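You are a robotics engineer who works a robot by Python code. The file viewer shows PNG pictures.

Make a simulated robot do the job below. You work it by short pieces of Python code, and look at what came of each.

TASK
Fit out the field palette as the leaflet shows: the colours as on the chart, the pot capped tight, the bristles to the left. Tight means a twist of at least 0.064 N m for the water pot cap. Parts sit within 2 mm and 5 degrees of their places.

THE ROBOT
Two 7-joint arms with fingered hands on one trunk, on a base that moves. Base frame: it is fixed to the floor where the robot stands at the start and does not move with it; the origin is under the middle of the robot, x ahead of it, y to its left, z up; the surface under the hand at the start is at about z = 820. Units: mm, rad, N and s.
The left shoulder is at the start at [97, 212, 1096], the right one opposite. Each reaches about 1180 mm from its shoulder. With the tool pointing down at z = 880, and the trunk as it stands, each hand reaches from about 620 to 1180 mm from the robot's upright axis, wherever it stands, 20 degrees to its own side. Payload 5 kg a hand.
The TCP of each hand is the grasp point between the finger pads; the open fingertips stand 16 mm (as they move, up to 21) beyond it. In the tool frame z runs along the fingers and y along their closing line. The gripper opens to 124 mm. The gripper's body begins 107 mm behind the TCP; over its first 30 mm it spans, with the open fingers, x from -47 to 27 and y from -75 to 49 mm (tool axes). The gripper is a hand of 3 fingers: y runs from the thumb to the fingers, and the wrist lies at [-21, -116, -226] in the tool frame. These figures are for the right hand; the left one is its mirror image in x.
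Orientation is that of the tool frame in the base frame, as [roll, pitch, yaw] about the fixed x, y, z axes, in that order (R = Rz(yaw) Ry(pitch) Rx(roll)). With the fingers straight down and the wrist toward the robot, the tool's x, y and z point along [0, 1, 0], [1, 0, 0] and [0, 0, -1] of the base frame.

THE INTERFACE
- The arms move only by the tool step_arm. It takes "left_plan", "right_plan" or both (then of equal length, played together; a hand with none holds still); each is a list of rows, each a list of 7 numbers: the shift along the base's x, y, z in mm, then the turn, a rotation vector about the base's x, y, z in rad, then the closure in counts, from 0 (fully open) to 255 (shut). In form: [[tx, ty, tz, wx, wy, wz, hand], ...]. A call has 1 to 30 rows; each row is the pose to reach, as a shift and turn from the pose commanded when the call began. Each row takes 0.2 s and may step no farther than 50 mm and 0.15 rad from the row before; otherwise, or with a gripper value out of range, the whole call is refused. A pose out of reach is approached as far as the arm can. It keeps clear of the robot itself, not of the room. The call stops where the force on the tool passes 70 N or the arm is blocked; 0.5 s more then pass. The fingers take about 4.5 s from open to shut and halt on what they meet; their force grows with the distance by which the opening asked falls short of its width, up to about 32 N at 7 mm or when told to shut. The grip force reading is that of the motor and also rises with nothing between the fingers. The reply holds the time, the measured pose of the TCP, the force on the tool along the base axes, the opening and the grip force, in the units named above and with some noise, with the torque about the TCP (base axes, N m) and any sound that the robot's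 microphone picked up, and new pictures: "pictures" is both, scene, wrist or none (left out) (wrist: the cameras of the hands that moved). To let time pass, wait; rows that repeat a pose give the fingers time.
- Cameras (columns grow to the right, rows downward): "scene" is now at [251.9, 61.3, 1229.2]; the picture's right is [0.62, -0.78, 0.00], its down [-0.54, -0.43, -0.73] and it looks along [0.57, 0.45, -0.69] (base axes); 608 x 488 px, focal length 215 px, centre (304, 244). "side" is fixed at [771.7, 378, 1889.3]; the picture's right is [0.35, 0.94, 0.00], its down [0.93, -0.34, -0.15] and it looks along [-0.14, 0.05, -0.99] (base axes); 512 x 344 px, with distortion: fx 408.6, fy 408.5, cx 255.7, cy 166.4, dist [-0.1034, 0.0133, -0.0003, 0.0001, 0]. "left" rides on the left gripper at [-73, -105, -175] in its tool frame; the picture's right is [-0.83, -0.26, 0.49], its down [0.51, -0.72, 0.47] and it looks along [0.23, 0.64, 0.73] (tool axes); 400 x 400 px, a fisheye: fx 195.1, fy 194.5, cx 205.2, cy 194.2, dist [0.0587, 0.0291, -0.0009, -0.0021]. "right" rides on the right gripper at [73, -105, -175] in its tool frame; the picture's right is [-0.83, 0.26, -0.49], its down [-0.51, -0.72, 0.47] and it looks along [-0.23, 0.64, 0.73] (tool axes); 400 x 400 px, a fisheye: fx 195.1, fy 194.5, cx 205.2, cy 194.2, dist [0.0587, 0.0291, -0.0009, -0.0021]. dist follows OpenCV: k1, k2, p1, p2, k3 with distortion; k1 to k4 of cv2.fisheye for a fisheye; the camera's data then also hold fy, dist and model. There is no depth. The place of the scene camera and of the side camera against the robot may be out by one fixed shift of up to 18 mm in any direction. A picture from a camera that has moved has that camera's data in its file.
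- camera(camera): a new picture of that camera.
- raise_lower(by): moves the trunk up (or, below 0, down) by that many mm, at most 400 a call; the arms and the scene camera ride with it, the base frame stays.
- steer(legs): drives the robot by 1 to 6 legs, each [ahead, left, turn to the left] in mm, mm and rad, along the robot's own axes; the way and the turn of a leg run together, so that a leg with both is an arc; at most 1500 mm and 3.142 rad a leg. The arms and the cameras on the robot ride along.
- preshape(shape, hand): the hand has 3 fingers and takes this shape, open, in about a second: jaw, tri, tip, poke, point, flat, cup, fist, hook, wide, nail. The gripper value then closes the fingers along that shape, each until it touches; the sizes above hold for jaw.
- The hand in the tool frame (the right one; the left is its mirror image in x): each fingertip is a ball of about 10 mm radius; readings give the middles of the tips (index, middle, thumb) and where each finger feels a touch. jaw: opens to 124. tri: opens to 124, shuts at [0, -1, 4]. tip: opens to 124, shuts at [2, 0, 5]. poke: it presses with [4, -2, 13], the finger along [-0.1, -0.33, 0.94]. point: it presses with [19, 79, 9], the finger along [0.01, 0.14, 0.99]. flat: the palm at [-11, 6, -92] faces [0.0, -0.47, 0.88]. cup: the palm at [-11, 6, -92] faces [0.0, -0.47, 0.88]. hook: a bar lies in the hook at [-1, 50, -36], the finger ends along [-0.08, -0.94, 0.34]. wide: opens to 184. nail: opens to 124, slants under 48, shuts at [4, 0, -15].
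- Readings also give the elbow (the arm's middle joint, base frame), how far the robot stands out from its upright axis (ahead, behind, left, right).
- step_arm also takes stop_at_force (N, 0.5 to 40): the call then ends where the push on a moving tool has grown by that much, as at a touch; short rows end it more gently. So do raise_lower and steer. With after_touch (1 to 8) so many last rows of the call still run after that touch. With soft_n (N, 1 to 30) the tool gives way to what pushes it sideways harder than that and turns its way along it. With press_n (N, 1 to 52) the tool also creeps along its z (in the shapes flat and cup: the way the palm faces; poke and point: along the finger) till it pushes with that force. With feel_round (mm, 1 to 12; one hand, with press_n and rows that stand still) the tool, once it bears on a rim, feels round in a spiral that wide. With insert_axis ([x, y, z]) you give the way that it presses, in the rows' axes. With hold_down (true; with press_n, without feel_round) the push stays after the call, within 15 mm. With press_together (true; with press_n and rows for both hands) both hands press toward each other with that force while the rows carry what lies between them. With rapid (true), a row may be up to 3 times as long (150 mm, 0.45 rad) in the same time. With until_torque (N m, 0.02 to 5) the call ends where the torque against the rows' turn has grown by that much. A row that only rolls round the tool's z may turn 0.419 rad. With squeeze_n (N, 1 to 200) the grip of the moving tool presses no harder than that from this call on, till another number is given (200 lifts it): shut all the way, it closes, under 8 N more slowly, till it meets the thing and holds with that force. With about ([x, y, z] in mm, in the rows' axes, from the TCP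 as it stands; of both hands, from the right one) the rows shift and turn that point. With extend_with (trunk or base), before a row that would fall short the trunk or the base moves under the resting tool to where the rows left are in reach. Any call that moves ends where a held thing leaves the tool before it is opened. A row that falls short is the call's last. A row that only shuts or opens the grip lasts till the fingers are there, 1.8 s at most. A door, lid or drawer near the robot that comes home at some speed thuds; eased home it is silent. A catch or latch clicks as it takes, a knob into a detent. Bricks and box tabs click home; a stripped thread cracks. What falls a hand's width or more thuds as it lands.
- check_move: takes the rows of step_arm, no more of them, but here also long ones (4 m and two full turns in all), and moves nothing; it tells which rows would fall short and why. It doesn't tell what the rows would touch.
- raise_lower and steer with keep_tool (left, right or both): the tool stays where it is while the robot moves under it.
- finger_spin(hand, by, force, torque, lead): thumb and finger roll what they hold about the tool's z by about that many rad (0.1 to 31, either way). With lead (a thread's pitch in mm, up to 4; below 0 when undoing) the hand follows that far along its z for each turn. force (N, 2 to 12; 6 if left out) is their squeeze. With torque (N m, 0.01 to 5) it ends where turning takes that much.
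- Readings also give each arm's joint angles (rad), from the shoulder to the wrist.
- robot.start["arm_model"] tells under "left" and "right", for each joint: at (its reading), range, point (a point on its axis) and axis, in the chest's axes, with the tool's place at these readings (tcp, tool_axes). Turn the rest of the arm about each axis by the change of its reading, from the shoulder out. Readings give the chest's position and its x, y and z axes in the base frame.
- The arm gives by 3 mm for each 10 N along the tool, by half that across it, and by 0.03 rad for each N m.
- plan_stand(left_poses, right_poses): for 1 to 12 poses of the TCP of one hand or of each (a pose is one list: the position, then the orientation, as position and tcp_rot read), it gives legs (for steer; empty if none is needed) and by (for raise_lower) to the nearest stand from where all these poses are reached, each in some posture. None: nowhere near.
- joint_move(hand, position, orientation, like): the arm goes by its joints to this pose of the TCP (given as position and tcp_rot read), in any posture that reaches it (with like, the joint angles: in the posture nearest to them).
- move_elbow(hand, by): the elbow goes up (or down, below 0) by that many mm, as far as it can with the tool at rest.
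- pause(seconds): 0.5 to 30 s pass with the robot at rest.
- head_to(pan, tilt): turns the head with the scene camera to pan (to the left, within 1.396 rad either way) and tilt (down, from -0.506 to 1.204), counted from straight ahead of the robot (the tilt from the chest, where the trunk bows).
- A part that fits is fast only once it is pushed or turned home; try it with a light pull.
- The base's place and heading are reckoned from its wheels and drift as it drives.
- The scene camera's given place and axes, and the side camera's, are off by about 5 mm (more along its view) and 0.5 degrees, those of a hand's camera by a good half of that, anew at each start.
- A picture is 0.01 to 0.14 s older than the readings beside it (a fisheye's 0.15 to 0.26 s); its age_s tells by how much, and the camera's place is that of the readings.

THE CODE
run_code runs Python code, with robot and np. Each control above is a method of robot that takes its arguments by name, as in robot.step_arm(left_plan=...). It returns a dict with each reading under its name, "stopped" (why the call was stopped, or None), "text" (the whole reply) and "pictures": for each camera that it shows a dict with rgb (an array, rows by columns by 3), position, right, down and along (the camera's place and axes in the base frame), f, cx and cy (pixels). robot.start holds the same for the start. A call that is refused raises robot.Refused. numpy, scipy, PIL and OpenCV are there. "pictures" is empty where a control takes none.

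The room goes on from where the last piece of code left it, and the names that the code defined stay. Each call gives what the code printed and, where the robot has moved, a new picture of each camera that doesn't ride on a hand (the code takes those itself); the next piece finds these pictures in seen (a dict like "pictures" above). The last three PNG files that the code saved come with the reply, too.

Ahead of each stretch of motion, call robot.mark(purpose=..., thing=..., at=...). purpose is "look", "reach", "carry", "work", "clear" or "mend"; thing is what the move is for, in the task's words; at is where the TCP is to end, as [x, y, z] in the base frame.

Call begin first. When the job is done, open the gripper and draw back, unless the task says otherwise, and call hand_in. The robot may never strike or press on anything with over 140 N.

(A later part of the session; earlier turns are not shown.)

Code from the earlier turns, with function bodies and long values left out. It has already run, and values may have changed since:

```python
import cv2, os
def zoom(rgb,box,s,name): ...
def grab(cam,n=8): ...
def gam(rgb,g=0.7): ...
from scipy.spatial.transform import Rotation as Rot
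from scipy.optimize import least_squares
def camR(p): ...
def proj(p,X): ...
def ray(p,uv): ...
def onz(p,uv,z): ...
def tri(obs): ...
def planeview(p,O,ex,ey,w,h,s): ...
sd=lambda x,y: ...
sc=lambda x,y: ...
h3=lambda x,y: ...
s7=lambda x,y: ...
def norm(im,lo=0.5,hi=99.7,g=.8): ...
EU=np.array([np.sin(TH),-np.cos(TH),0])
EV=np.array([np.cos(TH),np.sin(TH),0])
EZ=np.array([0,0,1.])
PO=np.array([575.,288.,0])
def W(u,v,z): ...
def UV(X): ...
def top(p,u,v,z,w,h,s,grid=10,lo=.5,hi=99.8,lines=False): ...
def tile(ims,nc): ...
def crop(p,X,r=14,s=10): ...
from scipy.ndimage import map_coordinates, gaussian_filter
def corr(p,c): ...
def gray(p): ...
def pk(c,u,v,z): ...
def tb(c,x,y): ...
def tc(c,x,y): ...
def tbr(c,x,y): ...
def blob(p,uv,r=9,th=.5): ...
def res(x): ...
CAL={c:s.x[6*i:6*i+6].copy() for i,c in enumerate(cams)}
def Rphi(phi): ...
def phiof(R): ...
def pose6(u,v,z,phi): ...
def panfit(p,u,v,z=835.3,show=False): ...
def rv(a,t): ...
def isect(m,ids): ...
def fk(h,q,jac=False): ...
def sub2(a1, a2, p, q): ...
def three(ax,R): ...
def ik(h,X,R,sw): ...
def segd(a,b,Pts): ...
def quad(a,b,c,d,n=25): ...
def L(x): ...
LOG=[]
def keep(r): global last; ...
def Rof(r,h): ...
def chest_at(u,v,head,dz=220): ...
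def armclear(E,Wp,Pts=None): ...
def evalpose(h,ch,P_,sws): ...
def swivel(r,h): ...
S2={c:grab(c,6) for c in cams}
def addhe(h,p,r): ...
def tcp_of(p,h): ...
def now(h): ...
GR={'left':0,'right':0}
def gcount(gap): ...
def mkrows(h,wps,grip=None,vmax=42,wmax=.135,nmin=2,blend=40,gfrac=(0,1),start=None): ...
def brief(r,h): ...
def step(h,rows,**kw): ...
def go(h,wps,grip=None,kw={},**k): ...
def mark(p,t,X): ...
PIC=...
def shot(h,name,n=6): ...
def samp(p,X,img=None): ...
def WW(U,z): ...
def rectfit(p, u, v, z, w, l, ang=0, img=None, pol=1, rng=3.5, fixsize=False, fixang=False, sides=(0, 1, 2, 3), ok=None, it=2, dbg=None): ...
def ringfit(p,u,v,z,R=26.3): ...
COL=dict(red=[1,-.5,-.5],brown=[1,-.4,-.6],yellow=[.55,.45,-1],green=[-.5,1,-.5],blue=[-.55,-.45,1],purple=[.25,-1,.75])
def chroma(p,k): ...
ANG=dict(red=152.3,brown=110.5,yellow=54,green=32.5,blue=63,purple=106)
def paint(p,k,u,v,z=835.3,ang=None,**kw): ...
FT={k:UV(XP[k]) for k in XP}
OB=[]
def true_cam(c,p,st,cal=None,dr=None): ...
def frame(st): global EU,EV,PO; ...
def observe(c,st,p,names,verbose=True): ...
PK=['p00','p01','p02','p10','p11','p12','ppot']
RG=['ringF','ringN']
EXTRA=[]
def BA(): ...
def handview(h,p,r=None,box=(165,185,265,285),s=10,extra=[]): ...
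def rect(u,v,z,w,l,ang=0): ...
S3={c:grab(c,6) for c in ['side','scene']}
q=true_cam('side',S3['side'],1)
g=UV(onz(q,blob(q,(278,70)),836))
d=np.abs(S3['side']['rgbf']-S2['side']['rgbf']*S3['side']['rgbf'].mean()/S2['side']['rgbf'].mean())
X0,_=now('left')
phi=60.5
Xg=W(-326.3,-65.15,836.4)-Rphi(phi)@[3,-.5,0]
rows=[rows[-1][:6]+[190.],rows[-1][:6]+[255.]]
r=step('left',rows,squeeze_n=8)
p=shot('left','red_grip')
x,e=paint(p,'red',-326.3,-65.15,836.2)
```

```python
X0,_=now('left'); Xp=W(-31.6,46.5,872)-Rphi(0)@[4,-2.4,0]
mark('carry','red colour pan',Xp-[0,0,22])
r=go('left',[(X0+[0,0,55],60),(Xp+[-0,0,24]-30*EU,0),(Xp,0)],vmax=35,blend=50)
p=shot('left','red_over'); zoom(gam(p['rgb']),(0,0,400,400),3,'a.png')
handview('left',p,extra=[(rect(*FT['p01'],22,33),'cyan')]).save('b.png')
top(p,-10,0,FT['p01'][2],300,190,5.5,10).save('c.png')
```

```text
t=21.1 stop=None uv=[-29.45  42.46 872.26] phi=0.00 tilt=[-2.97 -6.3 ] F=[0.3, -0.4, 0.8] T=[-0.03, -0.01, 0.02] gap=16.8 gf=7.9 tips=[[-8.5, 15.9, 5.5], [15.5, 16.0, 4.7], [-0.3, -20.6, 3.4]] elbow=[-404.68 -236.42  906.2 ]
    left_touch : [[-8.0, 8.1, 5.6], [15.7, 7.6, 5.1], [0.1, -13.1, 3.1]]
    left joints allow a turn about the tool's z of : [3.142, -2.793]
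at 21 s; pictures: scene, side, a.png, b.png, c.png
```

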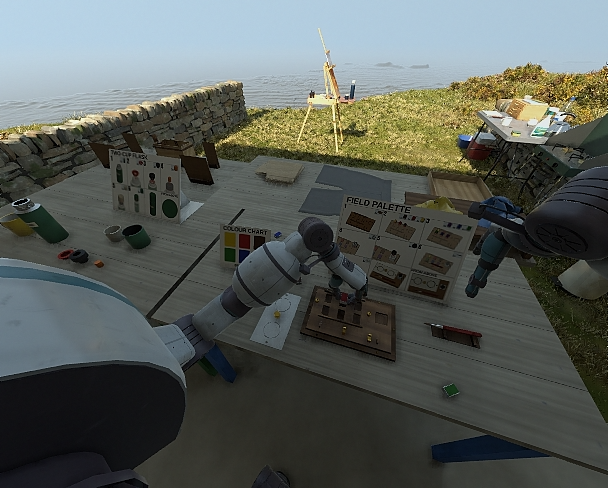

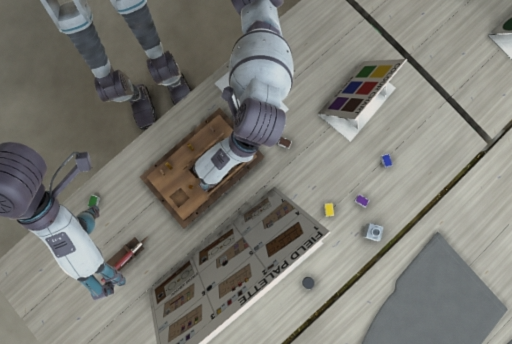

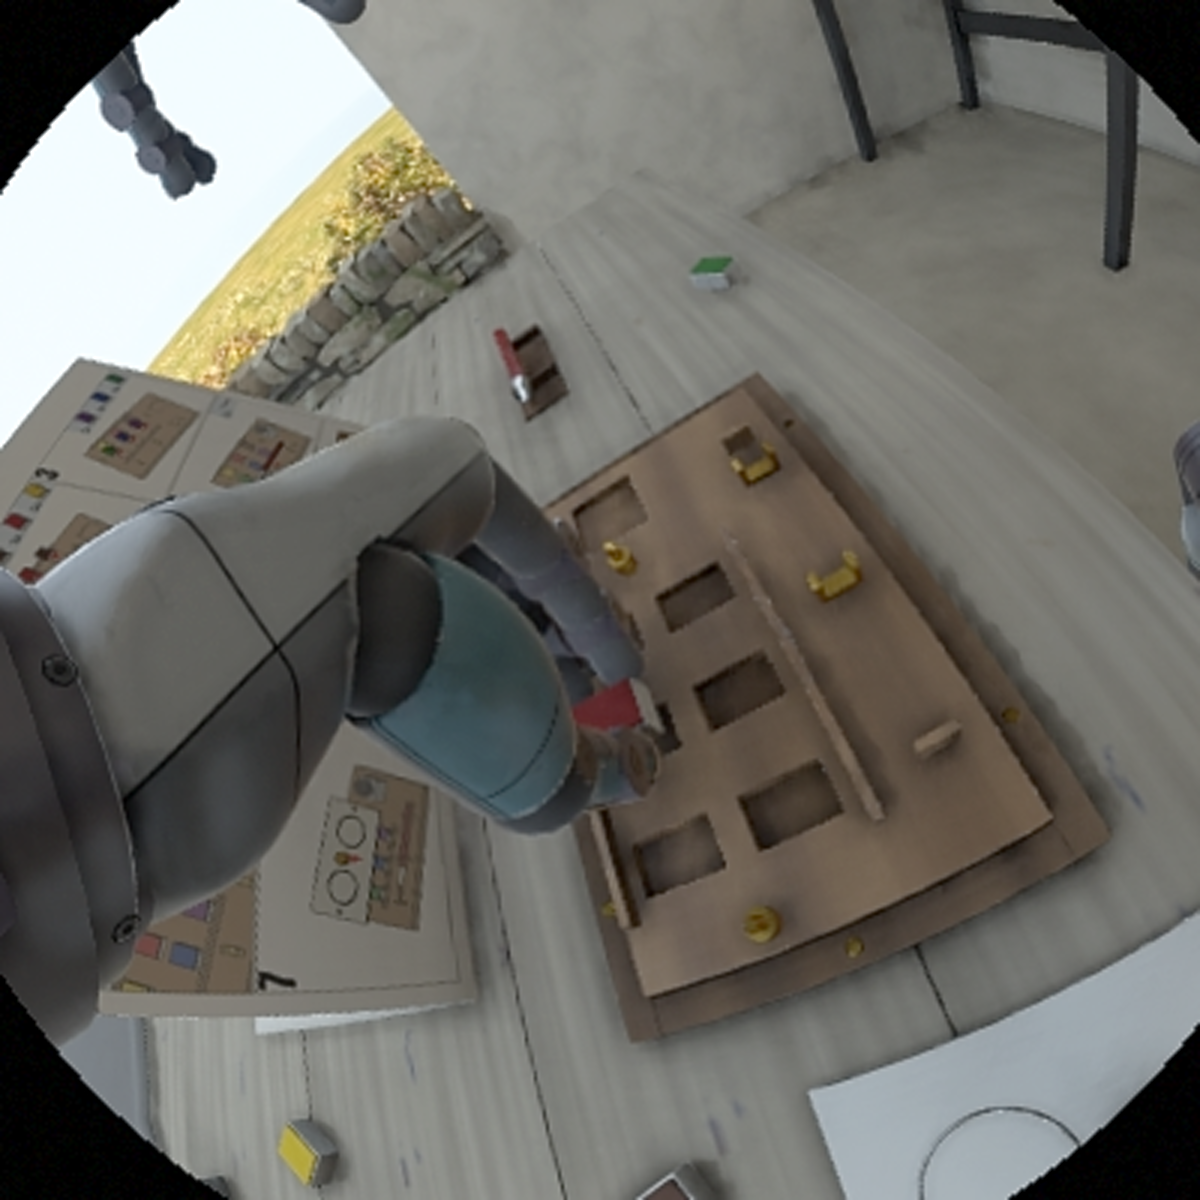

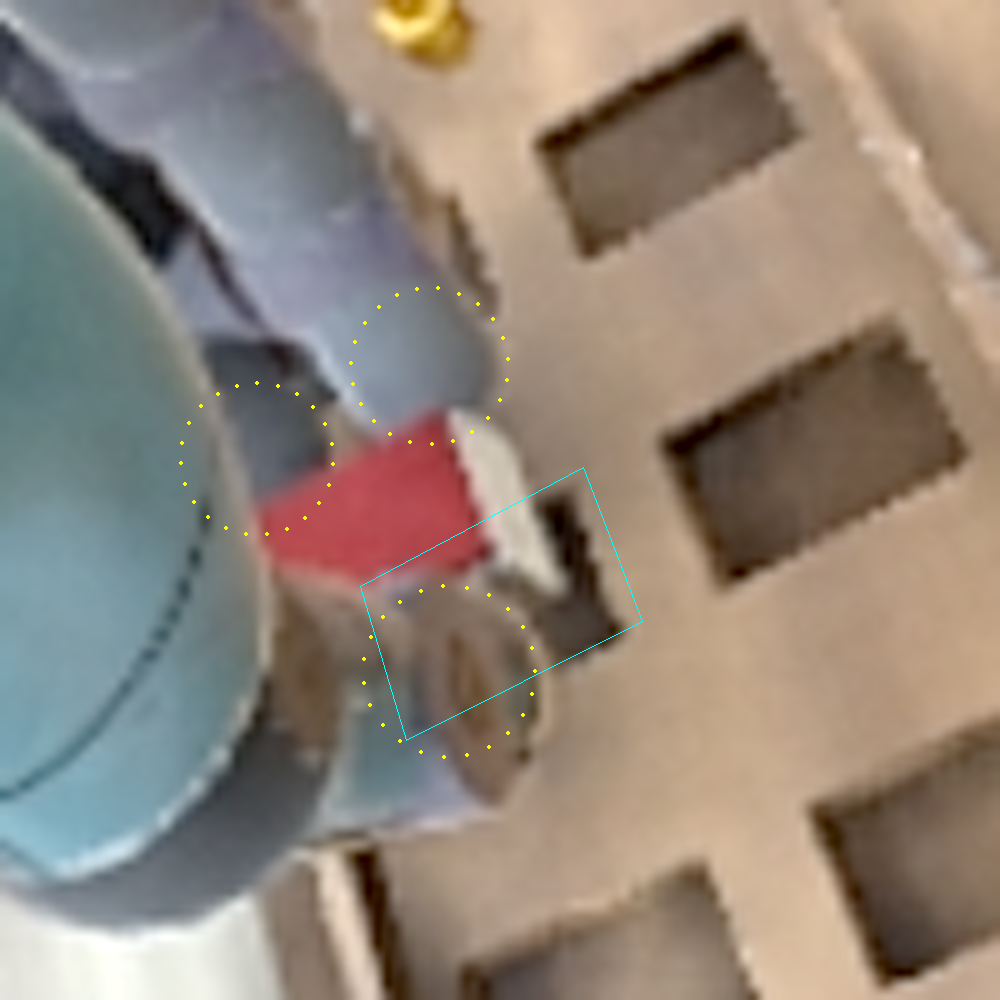

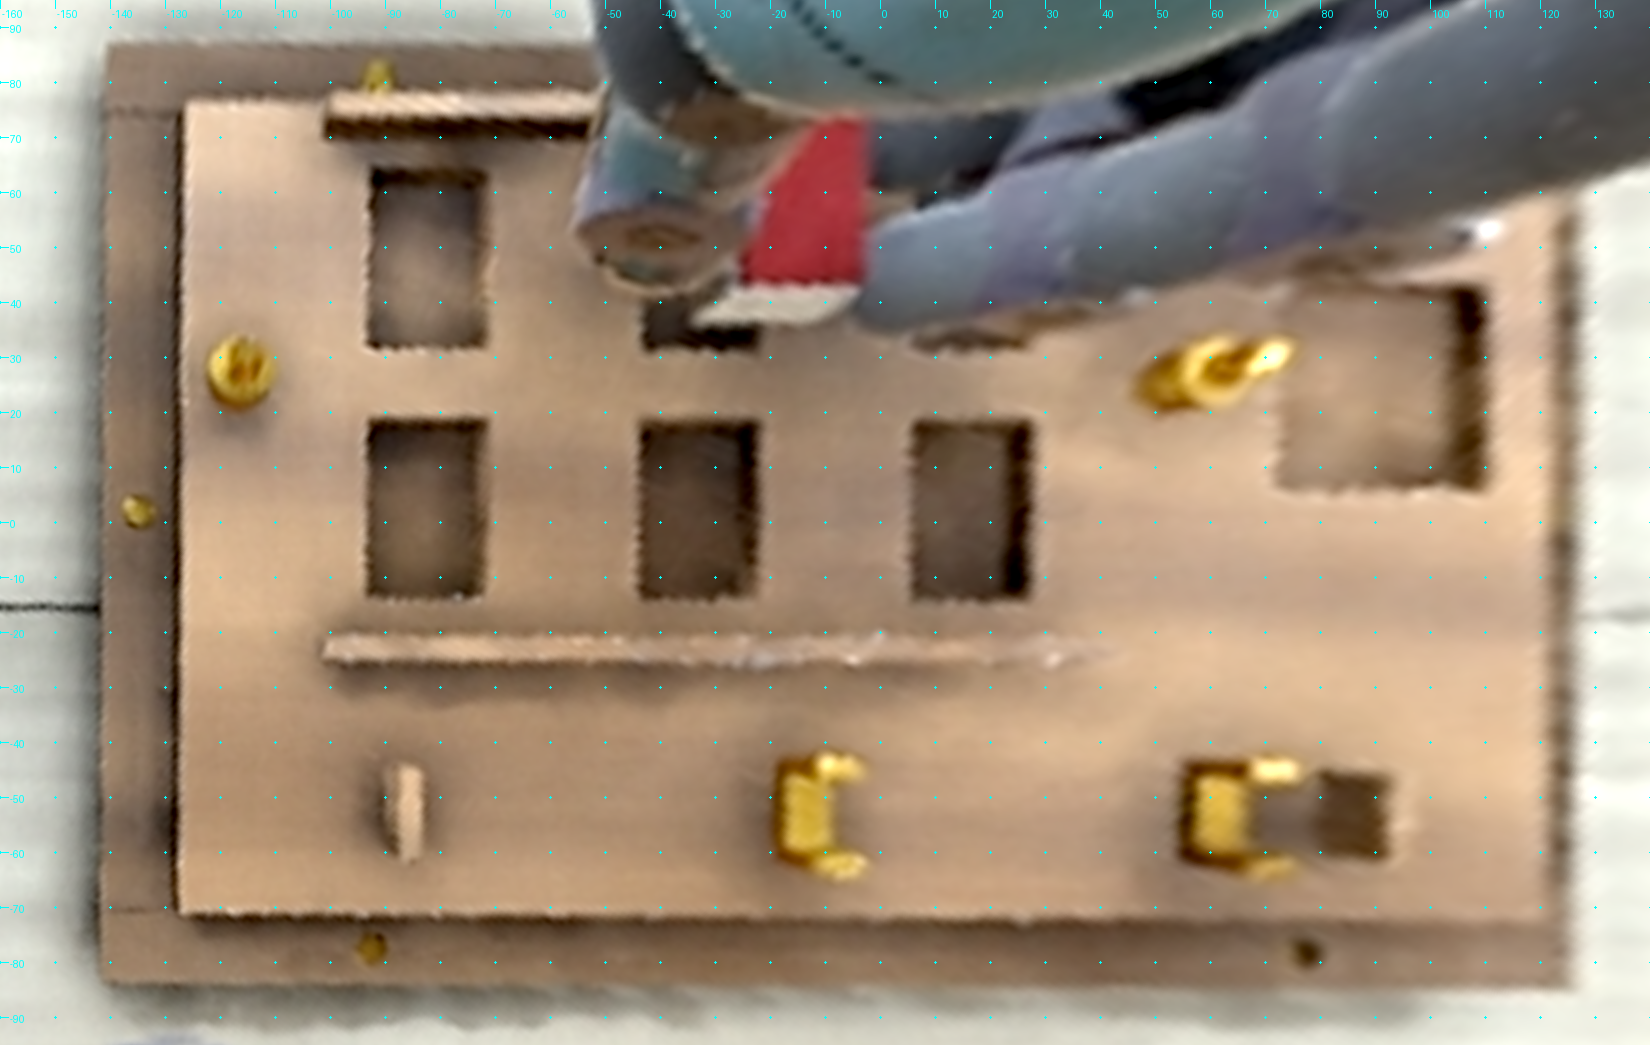

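```python
byname=lambda h,n:[b for a,b in PIC[h] if a==n][-1]
for k in PK: FT[k]=FT[k]+[-1,2.5,-2]
observe('left',1,byname('left','red_over'),['p00','p10','p11','p12','ppot','yellow','green'])
observe('left',1,byname('left','red_low'),RG+['brown'],False)
observe('left',1,byname('left','red_low2'),RG+['brown'],False)
FT['red2']=np.array([-328.2,-64.5,836.]); COL['red2']=COL['red']; ANG['red2']=150
observe('left',1,byname('left','red_low'),['red2']); observe('left',1,byname('left','red_low2'),['red2']); observe('side',1,S3['side'],['red2'])
OB[:]=[o for o in OB if np.isfinite(o[4]).all() and not (o[0]=='side' and o[3] in ['p00','p01','p02','p10'])]
EXTRA[:]=[lambda cc,F:np.array([F[k][2]-F['p11'][2] for k in PK])/.2, lambda cc,F:np.array([F[k][2]-F['red'][2] for k in ['red2','brown','yellow','green','blue','purple']])/.2, lambda cc,F:(F['ringF'][2]-F['ringN'][2])/.2]
BA()
p=corr(byname('left','red_over'),CAL['left']); ZP=FT['p11'][2]
for k in ['p00','p10','p11','p12']: print(k,rectfit(p,*FT[k][:2],ZP,22,33))
print(rectfit(p,*FT['ppot'][:2],ZP,37,37))
```

```text
left 1 p00 [-81.66  48.82  -0.    21.97  33.22] 0.15
left 1 p10 [-81.78   3.03   0.    22.02  33.39] 0.11
left 1 p11 [-32.15   2.65  -0.    22.06  32.98] 0.13
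left 1 p12 [18.04  2.45 -0.   22.31 33.13] 0.15
left 1 ppot [93.12 24.95  0.   38.28 37.9 ] 0.17
left 1 yellow [-169.15  298.77   54.59   29.54   18.81] 0.06
left 1 green [ 267.3  -118.92   35.9    28.12   19.02] 0.25
left 1 red2 [-327.38  -65.07  150.23   29.3    18.9 ] 0.07
left 1 red2 [-326.32  -65.01  149.93   29.8    18.93] 0.07
side 1 red2 [-327.77  -64.16  150.53   28.96   18.54] 0.1
side [-7.45 10.08  1.53  1.01 -2.4  10.57] [5.   3.95 2.63 3.49 4.56 2.17]
scene [14.49  0.02 -5.35 -2.94  9.35  4.75] [2.34 2.39 1.75 3.26 3.91 1.91]
left [-0.25 -2.11  4.1   7.56  1.59  3.94] [1.16 1.26 1.81 1.74 1.59 0.85]
right [ 1.91 -0.21  2.07 -4.93  2.65  4.62] [1.89 1.63 2.27 3.72 3.51 2.85]
drift {0: array([0., 0., 0.]), 1: array([-2.13,  1.37,  1.36])} rms 1.0617116307790044
{'blue': [-369.3, 319.5, 834.0], 'brown': [-203.1, 101.9, 834.0], 'ferr': [278.6, 48.5, 841.4], 'green': [275.1, -121.2, 833.9], 'holeF': [-224.8, 30.9, 822.2], 'holeN': [-227.5, -140.2, 822.4], 'knob': [-226.1, -54.4, 840.3], 'p00': [-78.7, 48.4, 837.4], 'p01': [-28.7, 48.4, 837.4], 'p02': [21.4, 48.4, 837.4], 'p10': [-79.1, 2.5, 837.4], 'p11': [-28.9, 2.2, 837.4], 'p12': [21.3, 1.7, 837.4], 'pottop': [-209.0, 425.4, 864.2], 'ppot': [96.7, 24.7, 837.4], 'purple': [-246.6, 350.0, 834.0], 'red': [-397.1, -56.1, 834.0], 'red2': [-325.3, -61.1, 833.9], 'ringF': [-225.2, -9.0, 822.1], 'ringN': [-226.9, -101.4, 821.9], 'yellow': [-166.9, 308.3, 833.9]}
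p00 (array([-78.69,  48.39,  -0.67,  21.98,  33.23]), 0.18012651380667855)
p10 (array([-79.05,   2.45,   0.24,  21.92,  33.26]), 0.13822477484031737)
p11 (array([-28.97,   2.24,  -0.27,  22.1 ,  33.08]), 0.12072262180209314)
p12 (array([21.11,  1.98, -0.72, 22.3 , 33.15]), 0.14952609123391092)
(array([96.78, 24.6 ,  0.19, 38.32, 38.01]), 0.17548403497278464)
at 21 s; pictures: none, as the robot has not moved
```

```python
def edgefit(p,segs,x0,sig,rng=(2.5,1.8,1.5),ret=False):
    # segs(x) -> list of (A,B,inside point,img,polarity[+1 outside brighter, 0 any])
    x=np.array(x0,float)
    for rg in rng:
        O=[]; t=np.linspace(-rg,rg,41)
        for i,(A,B,C,img,pol) in enumerate(segs(x)):
            a,b,c=proj(p,np.array([A,B,C])); n_=max(2,int(np.linalg.norm(b-a))); d=(b-a)/np.linalg.norm(b-a); n=np.array([-d[1],d[0]]); n*=-np.sign(n@(c-a))
            for f in (np.arange(n_)+.5)/n_:
                q=proj(p,A+(B-A)*f); Q=q+t[:,None]*n; g=np.gradient(map_coordinates(img,[Q[:,1],Q[:,0]],order=3,mode='nearest')); g=g*pol if pol else np.abs(g); k=g.argmax()
                if k<2 or k>38 or g[k]<=0: continue
                w=np.clip(g-.55*g[k],0,None)*(np.abs(t-t[k])<1.3); O.append((i,f,q+n*(w@t)/w.sum(),n))
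        I=np.array([o[0] for o in O]); Fq=np.array([o[1] for o in O])[:,None]; Q=np.array([o[2] for o in O]); N=np.array([o[3] for o in O])
        def f(y):
            S=segs(y); A=np.array([s[0] for s in S])[I]; B=np.array([s[1] for s in S])[I]
            return np.r_[((proj(p,A+(B-A)*Fq)-Q)*N).sum(1)/.35,(y-x0)/sig]
        s=least_squares(f,x,loss='soft_l1'); x=s.x
    return x,np.sqrt(np.diag(np.linalg.inv(s.jac.T@s.jac))),[round(float(np.mean(s.fun[:len(I)][I==i])*.35),2) if (I==i).any() else None for i in range(I.max()+1)]
def heldpan(h,p,k,y0,z0=1.4,x0=3.5):
    X,R=now(h); m=1 if h=='left' else -1; ch=chroma(p,k); wh=p['rgbf'].min(2)
    def T(x):
        Rm=Rot.from_euler('xz',x[3:5],degrees=True).as_matrix()
        return lambda a,b,c: X+R@((x[:3]+[0,0,3]+Rm@np.array([a,b,c-3]))*[m,1,1])
    def segs(x):
        t=T(x); H=x[5]
        return [(t(-14.8,-7,0),t(-14.8,8,0),t(0,0,0),ch,-1),(t(-13,9.4,0),t(9,9.4,0),t(0,0,0),ch,-1),
                (t(-16,-8,H),t(-16,8,H),t(-16,0,5),wh,-1),(t(-16,10.5,3),t(-16,10.5,13),t(-16,0,7),wh,-1),(t(-16,-10.5,3),t(-16,-10.5,13),t(-16,0,7),wh,-1)]
    x,sd_,rs=edgefit(p,segs,[x0,y0,z0,0,0,15],np.array([2,1,.5,3,3,.7])); print('held',x,sd_,rs); t=T(x)
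    cs=[(16,10.5),(-16,10.5),(-16,-10.5),(16,-10.5)]
    return x,t,[([t(a,b,0) for a,b in cs],'cyan'),([t(a,b,x[5]) for a,b in cs],'lime')]
x,t,ex_=heldpan('left',p,'red',-2.4)
print(UV(t(0,0,x[5])),UV(now('left')[0]))
handview('left',p,box=(185,215,235,265),s=20,extra=ex_+[(rect(-28.75,48.2,ZP,22,33,-.3),'red')]).save('a.png')
```

```text
held [ 4.17  1.03  1.16 -0.43  0.54 14.81] [0.23 0.4  0.57 2.24 0.6  0.44] [-0.17, -0.07, 0.02, 0.3, -0.23]
[-29.15  46.55 856.26] [-30.23  42.48 872.26]
at 21 s; pictures: a.png
```

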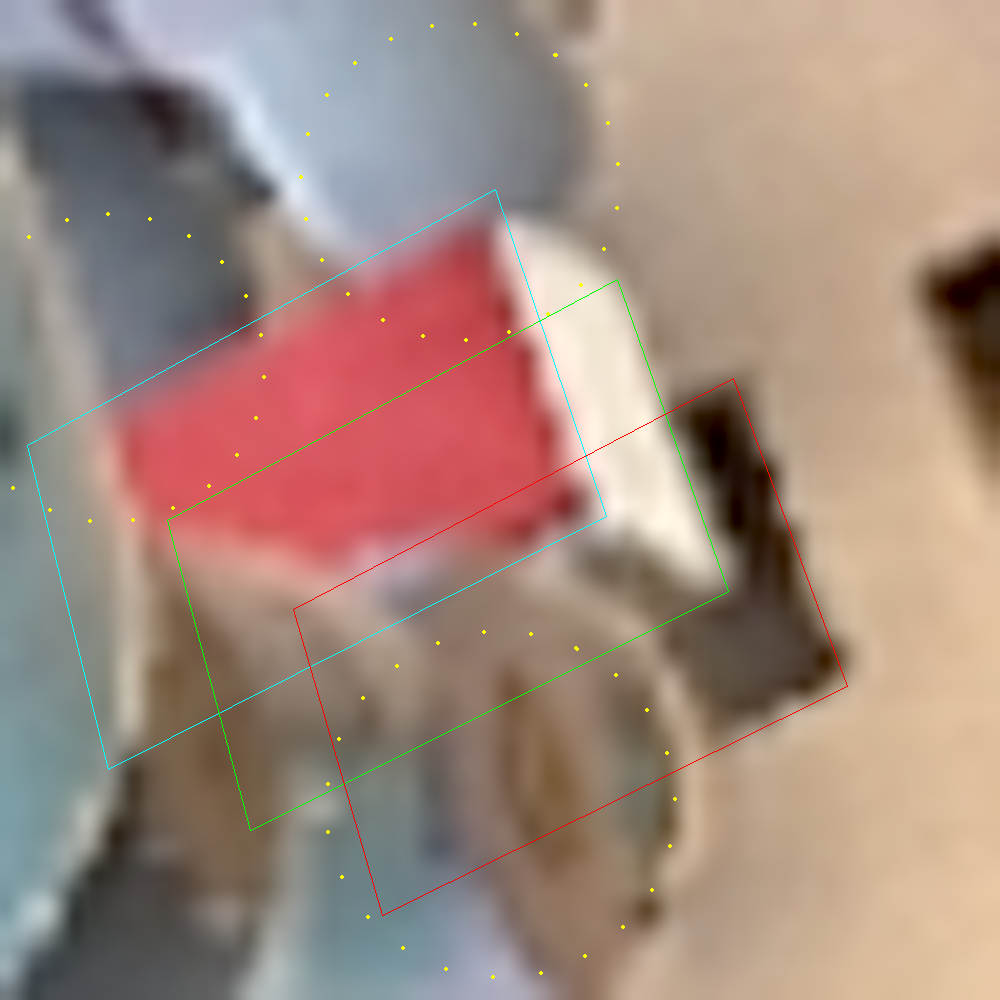

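```python
praw=byname('left','red_over'); uvpan=proj(p,t(0,0,0)); XR1=now('left')
def ex_touch(cc,F,praw=praw,uvpan=uvpan,XR=XR1):
    q=corr(praw,cc['left']); X,R=XR; o=R.T@(q['position']-X); d=R.T@ray(q,uvpan); zt=835.41-F['red'][2]; P_=o+d*(zt-o[2])/d[2]
    return np.array([(P_[1]+2.6)/.15,(P_[0]-3.7)/1.])
EXTRA.append(ex_touch); BA()
p=corr(praw,CAL['left']); ZP=FT['p11'][2]; ZT=FT['red'][2]
GRID={'p00':(-50,46),'p01':(0,46),'p02':(50,46),'p10':(-50,0),'p11':(0,0),'p12':(50,0),'ppot':(125.5,23)}
def palfit(p,names,z=None):
    z=ZP if z is None else z
    M=np.array([rectfit(p,*FT[k][:2],z,*((38,38) if k=='ppot' else (22,33)),ang=-.3,fixang=True,rng=4.5,it=3)[0] for k in names]); A=np.array([GRID[k] for k in names],float)
    def mod(y,A): a=np.radians(y[2]); return y[:2]+A@np.array([[np.cos(a),np.sin(a)],[-np.sin(a),np.cos(a)]])*y[3]
    s=least_squares(lambda y:np.r_[(mod(y,A)-M[:,:2]).ravel()/.15,(y[3]-1)/.004,(y[2]+.3)/.2],[*FT['p11'][:2],0,1],loss='soft_l1')
    print('pal',s.x.round(4).tolist(),(s.fun[:-2]*.15),M[:,3:].ravel()); return (lambda a:mod(s.x,np.array(GRID[a] if isinstance(a,str) else a,float))),s.x[2]
pal,pang=palfit(p,['p00','p10','p11','p12','ppot'])
x,t,ex_=heldpan('left',p,'red',-2.6,835.41-ZT)
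print(pal('p01'),ZP,UV(t(0,0,x[5])),UV(now('left')[0]))
```

```text
side [-6.47  8.12  1.98  1.3  -2.19  4.28] [5.03 3.94 2.42 3.51 4.59 2.25]
scene [15.6  -0.37 -4.86 -1.89  4.2   0.51] [2.29 2.35 1.61 3.34 3.79 2.03]
left [ 0.69 -1.73  1.95  3.66 -3.52  1.42] [1.07 1.12 1.61 1.76 1.69 1.1 ]
right [ 0.64 -1.03  0.97 -1.69  0.43  2.03] [1.51 1.61 1.89 3.13 2.96 2.59]
drift {0: array([0., 0., 0.]), 1: array([-1.99,  1.09,  1.46])} rms 1.1836021727079094
{'blue': [-372.4, 317.0, 835.7], 'brown': [-205.3, 100.4, 835.6], 'ferr': [276.2, 50.1, 842.1], 'green': [273.2, -119.6, 835.6], 'holeF': [-226.5, 29.4, 823.3], 'holeN': [-228.2, -141.5, 823.3], 'knob': [-227.3, -55.8, 841.2], 'p00': [-80.8, 48.0, 838.4], 'p01': [-30.8, 48.2, 838.4], 'p02': [19.3, 48.4, 838.3], 'p10': [-81.0, 2.1, 838.4], 'p11': [-30.8, 2.1, 838.4], 'p12': [19.3, 1.8, 838.3], 'pottop': [-213.2, 423.5, 865.7], 'ppot': [94.6, 25.2, 838.4], 'purple': [-250.2, 348.1, 835.7], 'red': [-398.0, -58.4, 835.6], 'red2': [-326.5, -63.4, 835.5], 'ringF': [-226.6, -10.4, 822.9], 'ringN': [-227.8, -102.7, 822.7], 'yellow': [-170.7, 306.8, 835.6]}
pal [-30.8428, 2.1398, 0.0755, 1.0015] [-0.09  0.06  0.05  0.02  0.05 -0.02  0.03 -0.01 -0.05 -0.05] [22.   33.31 21.98 33.31 22.1  33.13 22.31 33.18 38.3  38.17]
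held [ 4.1  -1.6  -0.4  -0.32  0.22 14.7 ] [0.22 0.37 0.52 2.24 0.6  0.45] [-0.18, -0.07, 0.03, 0.33, -0.21]
[-30.9   48.21] 838.3609585865925 [-31.66  46.2  857.95] [-30.08  42.2  872.26]
at 21 s; pictures: none, as the robot has not moved
```

```python
X0,R0=now('left'); B=t(0,0,x[5]); D=W(*pal('p01'),ZP+3)-B
r=go('left',[(X0+D*[1,1,.5],0),(X0+D,0)],vmax=8)
p=shot('left','red_rim'); pal,pang=palfit(p,['p00','p10','p11','p12'])
x,t,ex_=heldpan('left',p,'red',-2,835.41-ZT); B=t(0,0,x[5]); print(UV(B),pal('p01'))
handview('left',p,box=(185,215,235,265),s=20,extra=ex_+[(rect(*pal('p01'),ZP,22,33,pang),'red')]).save('a.png')
```

```text
t=22.5 stop=None uv=[-30.    42.39 857.95] phi=0.12 tilt=[-3.19  2.47] F=[-0.1, 0.4, 0.9] T=[-0.01, 0.0, 0.0] gap=16.8 gf=8.1 tips=[[-8.5, 15.9, 5.5], [15.5, 16.0, 4.7], [-0.3, -20.6, 3.4]] elbow=[-410.48 -246.44  905.  ]
    left_touch : [[-7.9, 7.2, 5.0], [15.3, 7.8, 5.8], [0.1, -12.8, 3.0]]
    left joints allow a turn about the tool's z of : [3.142, -2.967]
pal [-30.7024, 1.2043, -0.0055, 1.0133] [-0.06  0.06  0.25  0.03  0.01 -0.   -0.1  -0.09] [22.33 34.42 21.99 33.82 22.46 33.63 22.34 34.02]
held [ 3.98 -1.48 -0.29  0.94 -0.21 14.22] [0.21 0.35 0.48 2.29 0.61 0.48] [-0.16, -0.06, 0.04, 0.45, -0.14]
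[-31.71  46.4  844.04] [-30.7   47.81]
at 23 s; pictures: scene, side, a.png
```

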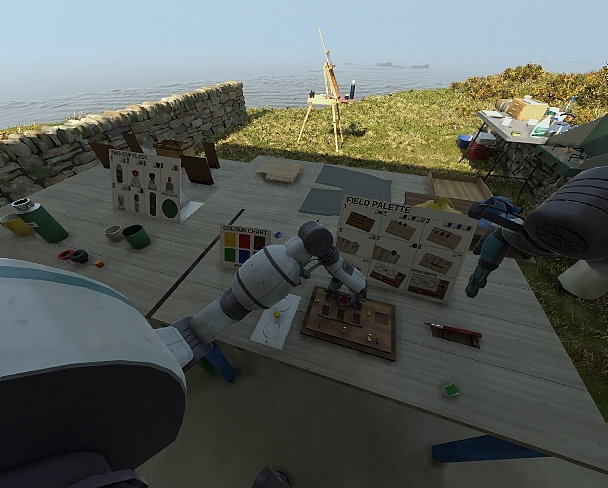

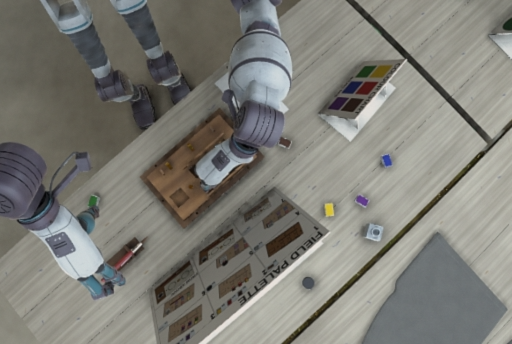

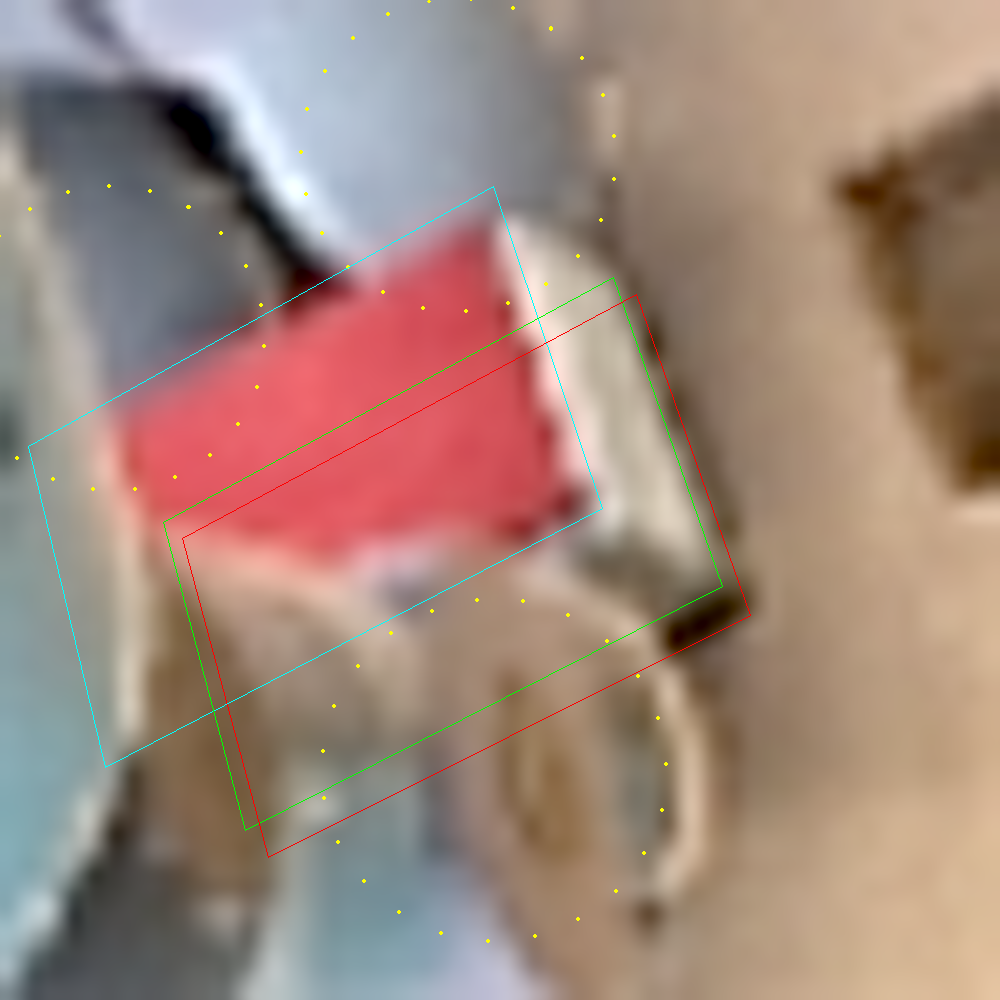

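```python
pA=corr(byname('left','red_over'),CAL['left']); pB=corr(byname('left','red_rim'),CAL['left'])
# relative motion by dense tracking of palette features
def track(pA,pB,pts3,r=9,s=3):
    out=[]
    for (u,v,z) in pts3:
        a=planeview(pA,W(u,v,z),EU,-EV,2*r,2*r,s).mean(2); b=planeview(pB,W(u,v,z),EU,-EV,2*r+14,2*r+14,s).mean(2)
        m=cv2.matchTemplate(b,a,cv2.TM_CCOEFF_NORMED); _,mx,_,(i,j)=cv2.minMaxLoc(m)
        if mx<.8 or not(0<i<m.shape[1]-1 and 0<j<m.shape[0]-1): continue
        di=.5*(m[j,i-1]-m[j,i+1])/(m[j,i-1]-2*m[j,i]+m[j,i+1]); dj=.5*(m[j-1,i]-m[j+1,i])/(m[j-1,i]-2*m[j,i]+m[j+1,i])
        du=(i+di)/s-7; dv=-((j+dj)/s-7); out.append((W(u,v,z),proj(pB,W(u+du,v+dv,z)),du,dv,mx))
    return out
c11=FT['p11'][:2]
P3=[(c11[0]+a+sx*11,c11[1]+b+sy*16.5,ZP) for a,b in [(-50,46),(-50,0),(0,0),(50,0)] for sx in (-1,1) for sy in (-1,1)]+[(-126,-72,ZP),(-126,76,ZP),(113,6,ZP),(-140,-86,830),(-140,90,830),(140,-86,830),(125,-72,ZP),(-175,38,823),(-84,-53,850),(-171,307,835.6),(273,-120,835.6),(-104,168,823)]
o=track(pA,pB,P3); Xs=np.array([a[0] for a in o]); uv=np.array([a[1] for a in o])
s=least_squares(lambda c:(proj(corr(pB,c),Xs)-uv).ravel()/.2,np.zeros(6),loss='cauchy'); print(len(o),s.x,np.median(np.abs(s.fun))*.2, np.sqrt(np.diag(np.linalg.inv(s.jac.T@s.jac))))
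def tcp_corr(pc,praw,h):
    X,R=tcp_of(praw,h); p0=corr(praw,CAL[h]); M=camR(pc).T@camR(p0); return pc['position']+M@(X-p0['position']),M@R
X,R=tcp_corr(corr(pB,s.x),byname('left','red_rim'),'left'); print(UV(X),phiof(R),UV(PO+R[:,2])[:2]*1000)
print([ (l['left_position'],l['left_tcp_rot'],l['left_joint angles'],l['chest position']) for l in LOG[-2:]])
for l in LOG[-2:]:
    X,R,_=fk('left',l['left_joint angles']); Rc=np.array(l['chest axes']).T; print(UV(l['chest position']+Rc@X),UV(PO+(Rc@R)[:,2])[:2]*1000,l['chest axes'])
```

```text
27 [-0.48  1.41  3.25  1.15  1.75 -0.28] 0.10501173014293386 [0.44 0.26 0.18 1.11 1.87 0.96]
[-28.69  43.84 855.04] 0.05554776224706145 [-3.06  0.73]
[([604.0, 327.1, 872.2], [-3.138, 0.007, 0.373], [0.513, 0.482, -0.152, 2.032, 1.037, -1.606, -0.679], [69.8, 148.2, 1325.4]), ([605.5, 328.6, 857.2], [-3.14, -0.004, 0.375], [0.497, 0.48, -0.161, 2.016, 1.019, -1.576, -0.703], [69.8, 148.2, 1325.4])]
[-28.98  41.16 871.7 ] [-0.98 -7.77] [[0.9475, -0.003, -0.3198], [0.0032, 1.0, 0.0], [0.3198, -0.001, 0.9475]]
[-28.07  42.4  855.94] [-2.42  1.33] [[0.9475, -0.003, -0.3197], [0.0032, 1.0, 0.0], [0.3197, -0.001, 0.9475]]
at 23 s; pictures: none, as the robot has not moved
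```

```python
def rel(h,ds,g=None,dphi=0,**kw):
    g=GR[h] if g is None else g; gs=g if isinstance(g,list) else [g]*len(ds)
    return step(h,[L(np.r_[d[0]*EU+d[1]*EV+d[2]*EZ,0,0,np.radians(dphi),gg]) for d,gg in zip(ds,gs)],**kw)
r=rel('left',[(-.5,.3,-1.2*i) for i in range(1,8)],stop_at_force=3)
p=shot('left','red_in'); pal,pang=palfit(p,['p00','p10','p11','p12'])
x,t,ex_=heldpan('left',p,'red',-2,835.41-ZT); B=t(0,0,x[5]); print(UV(B),pal('p01'))
handview('left',p,box=(185,215,235,265),s=20,extra=ex_+[(rect(*pal('p01'),ZP,22,33,pang),'red')]).save('a.png')
```

```text
t=23.9 stop=stopped in row 4 (left hand): the force on the tool changed by as much as was asked; the commanded pose now lies on the row's line, as far along as the tool got uv=[-28.46  43.87 855.44] phi=-0.00 tilt=[-3.48  2.16] F=[1.2, -0.1, 0.3] T=[0.01, 0.02, 0.02] gap=16.8 gf=8.0 tips=[[-8.5, 15.9, 5.5], [15.5, 16.0, 4.7], [-0.3, -20.6, 3.4]] elbow=[-410.48 -246.44  905.  ]
    left_touch : [[-8.2, 8.8, 4.8], [15.4, 8.7, 5.4], [-0.4, -14.3, 4.1]]
    left joints allow a turn about the tool's z of : [3.142, -2.967]
    stopped in row 4 (left hand) : the force on the tool changed by as much as was asked; the commanded pose now lies on the row's line, as far along as the tool got
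pal [-29.4004, 1.5665, -0.0719, 1.0069] [ 0.03  0.08  0.05 -0.07 -0.    0.04 -0.1  -0.06] [22.23 33.8  22.49 33.44 22.46 33.15 22.36 33.2 ]
held [ 3.93 -1.46 -0.31  1.26 -0.04 14.49] [0.21 0.35 0.49 2.32 0.58 0.45] [-0.15, -0.05, 0.03, 0.38, -0.12]
[-30.22  47.83 841.27] [-29.34  47.88]
at 24 s; pictures: scene, side, a.png
```

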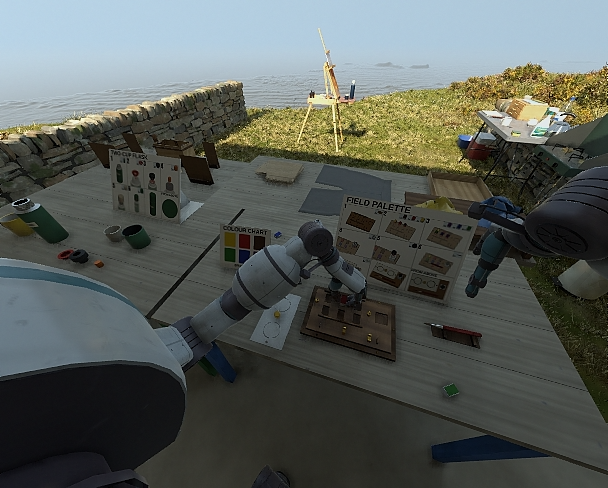

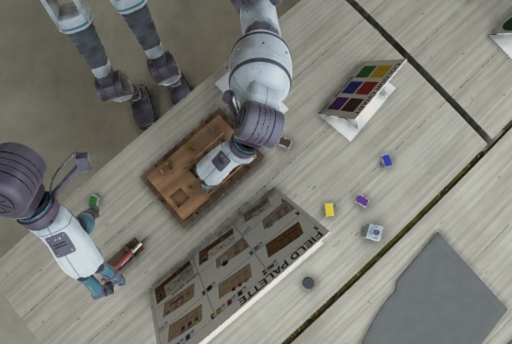

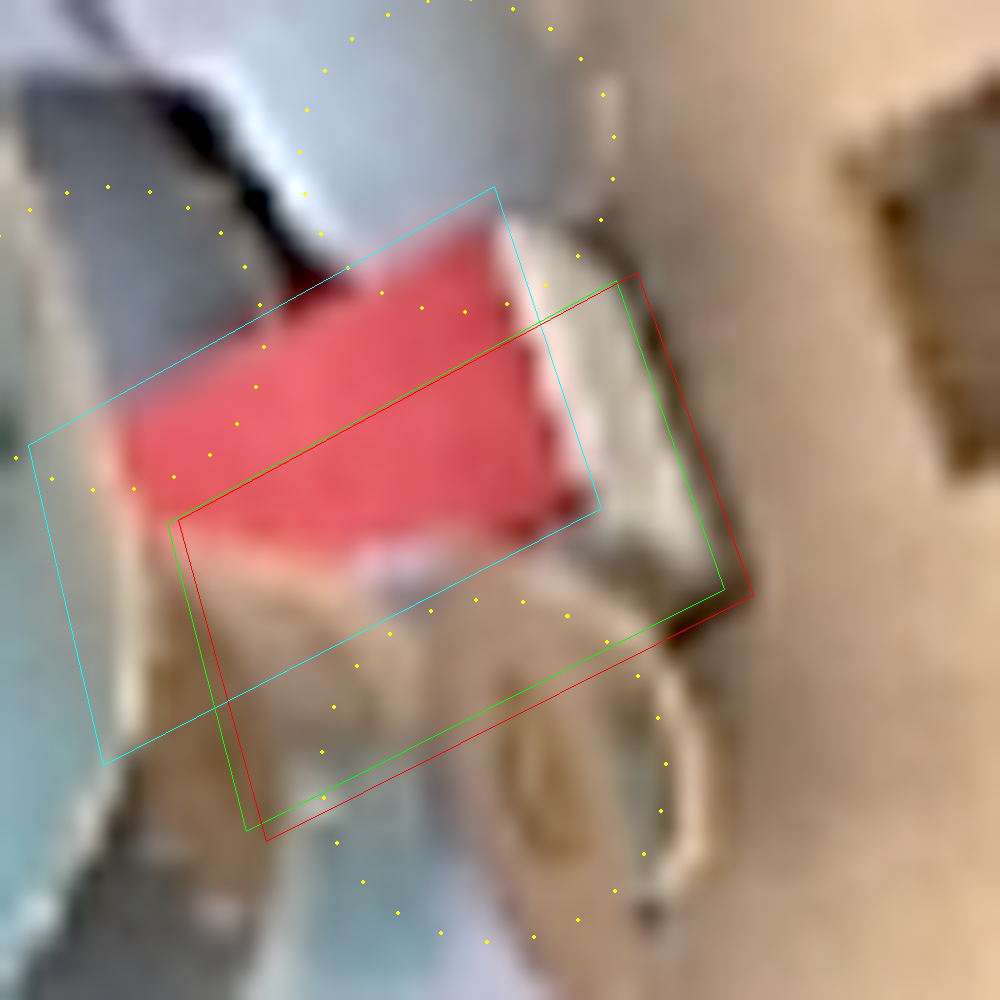

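```python
r=rel('left',[(0,-1.1,0.2)]+[(0,-1.1,-1.0*i) for i in range(1,7)],stop_at_force=3)
p=shot('left','red_in2'); pal,pang=palfit(p,['p00','p10','p11','p12'])
x,t,ex_=heldpan('left',p,'red',-2,835.41-ZT); B=t(0,0,x[5]); print(UV(B),pal('p01'))
handview('left',p,box=(185,215,235,265),s=20,extra=ex_+[(rect(*pal('p01'),ZP,22,33,pang),'red')]).save('a.png')
```

```text
t=25.2 stop=stopped in row 4 (left hand): the force on the tool changed by as much as was asked; the commanded pose now lies on the row's line, as far along as the tool got uv=[-29.06  42.98 856.18] phi=0.05 tilt=[-3.43  2.04] F=[0.3, 0.4, 0.9] T=[-0.01, 0.0, 0.0] gap=16.8 gf=7.9 tips=[[-8.5, 15.9, 5.5], [15.5, 16.0, 4.7], [-0.3, -20.6, 3.4]] elbow=[-409.45 -241.91  906.3 ]
    left_touch : [[-7.5, 8.8, 5.3], [14.7, 8.3, 5.2], [-0.7, -13.8, 5.1]]
    left joints allow a turn about the tool's z of : [3.142, -2.967]
    stopped in row 4 (left hand) : the force on the tool changed by as much as was asked; the commanded pose now lies on the row's line, as far along as the tool got
pal [-29.0446, 1.9572, -0.1194, 1.0134] [-0.05  0.06  0.18 -0.03  0.02  0.08 -0.11 -0.13] [22.36 33.97 22.16 33.57 22.61 33.52 22.56 33.57]
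held [ 3.91 -1.35 -0.3   0.63 -0.16 14.42] [0.21 0.35 0.49 2.26 0.6  0.46] [-0.15, -0.06, 0.04, 0.45, -0.06]
[-30.58  46.92 842.08] [-28.95  48.57]
at 25 s; pictures: scene, side, a.png
```

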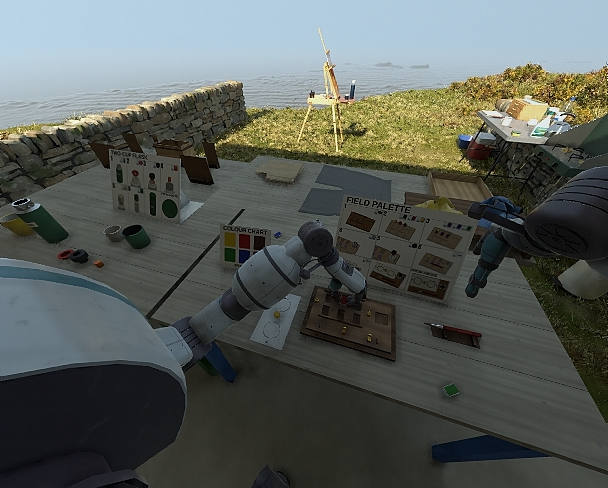

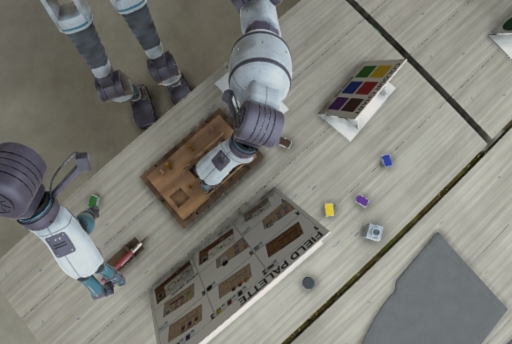

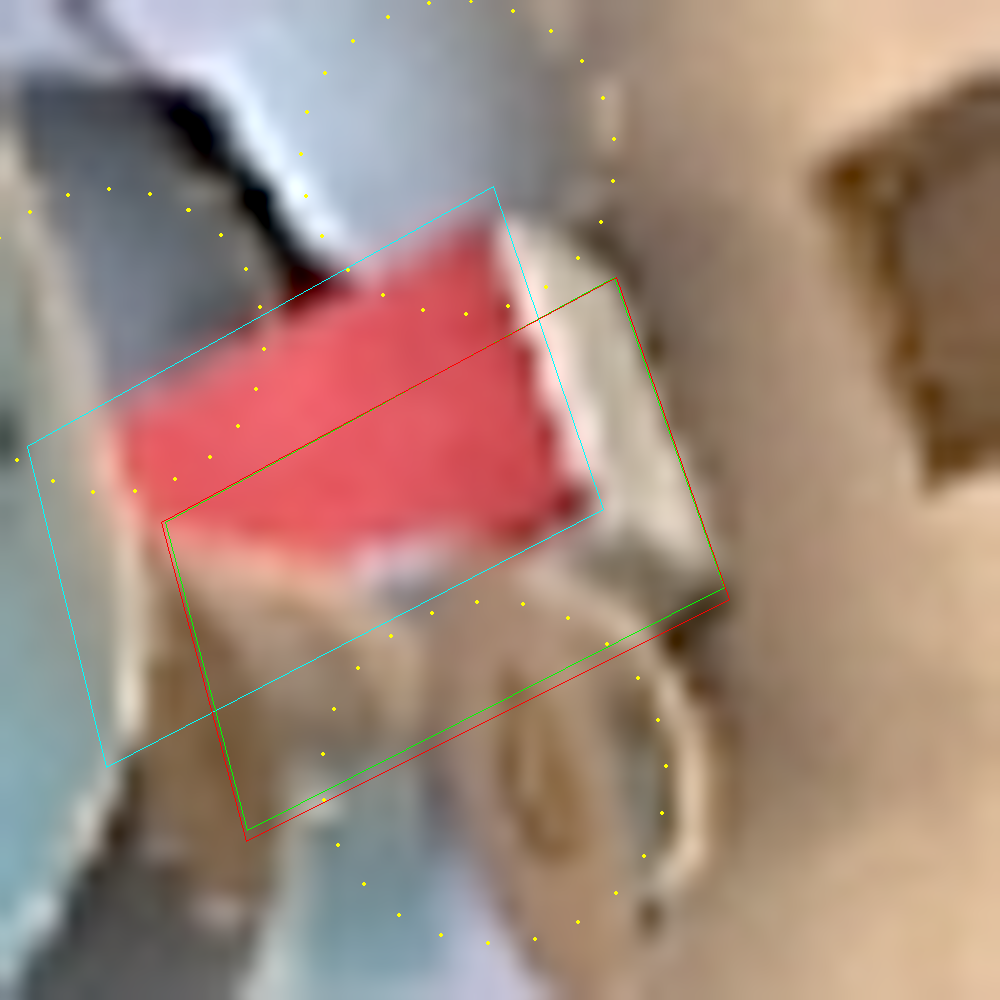

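```python
X0,_=now('left'); mark('clear','red colour pan',X0+[0,0,40])
r=rel('left',[(0,0,0)],gcount(36))
p=shot('left','red_rel'); pal,pang=palfit(p,['p00','p10','p11','p12'])
for z in [848,851,854]: print(z,paint(p,'red',*pal('p01'),z,90,sides=(0,2,3),rng=5,it=3))
handview('left',p,box=(175,205,245,275),s=14,extra=[(rect(*pal('p01'),ZP,22,33,pang),'red')]).save('a.png')
```

```text
t=26.6 stop=None uv=[-29.06  43.04 856.03] phi=0.05 tilt=[-1.82  2.3 ] F=[-0.7, -1.1, 0.6] T=[0.0, 0.02, 0.01] gap=37.6 gf=0.0 tips=[[-8.8, 28.1, 4.9], [15.2, 28.4, 5.2], [-0.3, -31.3, 4.4]] elbow=[-409.45 -241.91  906.3 ]
    left_mean force : [-0.11, 0.29, 0.56]
    left_touch : [[-13.6, 28.5, 15.5], None, None]
    right_mean force : [0.0, 0.01, -0.11]
    left joints allow a turn about the tool's z of : [3.142, -2.967]
pal [-29.3202, 1.9176, -0.0591, 1.0155] [ 0.48  0.06 -0.05 -0.02 -0.03 -0.13 -0.07  0.07] [20.86 34.   22.34 33.38 22.45 33.63 22.49 33.2 ]
848 (array([-26.87,  49.08,  99.16,  27.24,  18.5 ]), 0.22785120167912076)
851 (array([-28.75,  47.71,  98.97,  26.76,  18.5 ]), 0.24002058227981315)
854 (array([-30.65,  46.35,  99.11,  26.28,  18.5 ]), 0.27162425579379107)
at 27 s; pictures: scene, side, a.png
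```

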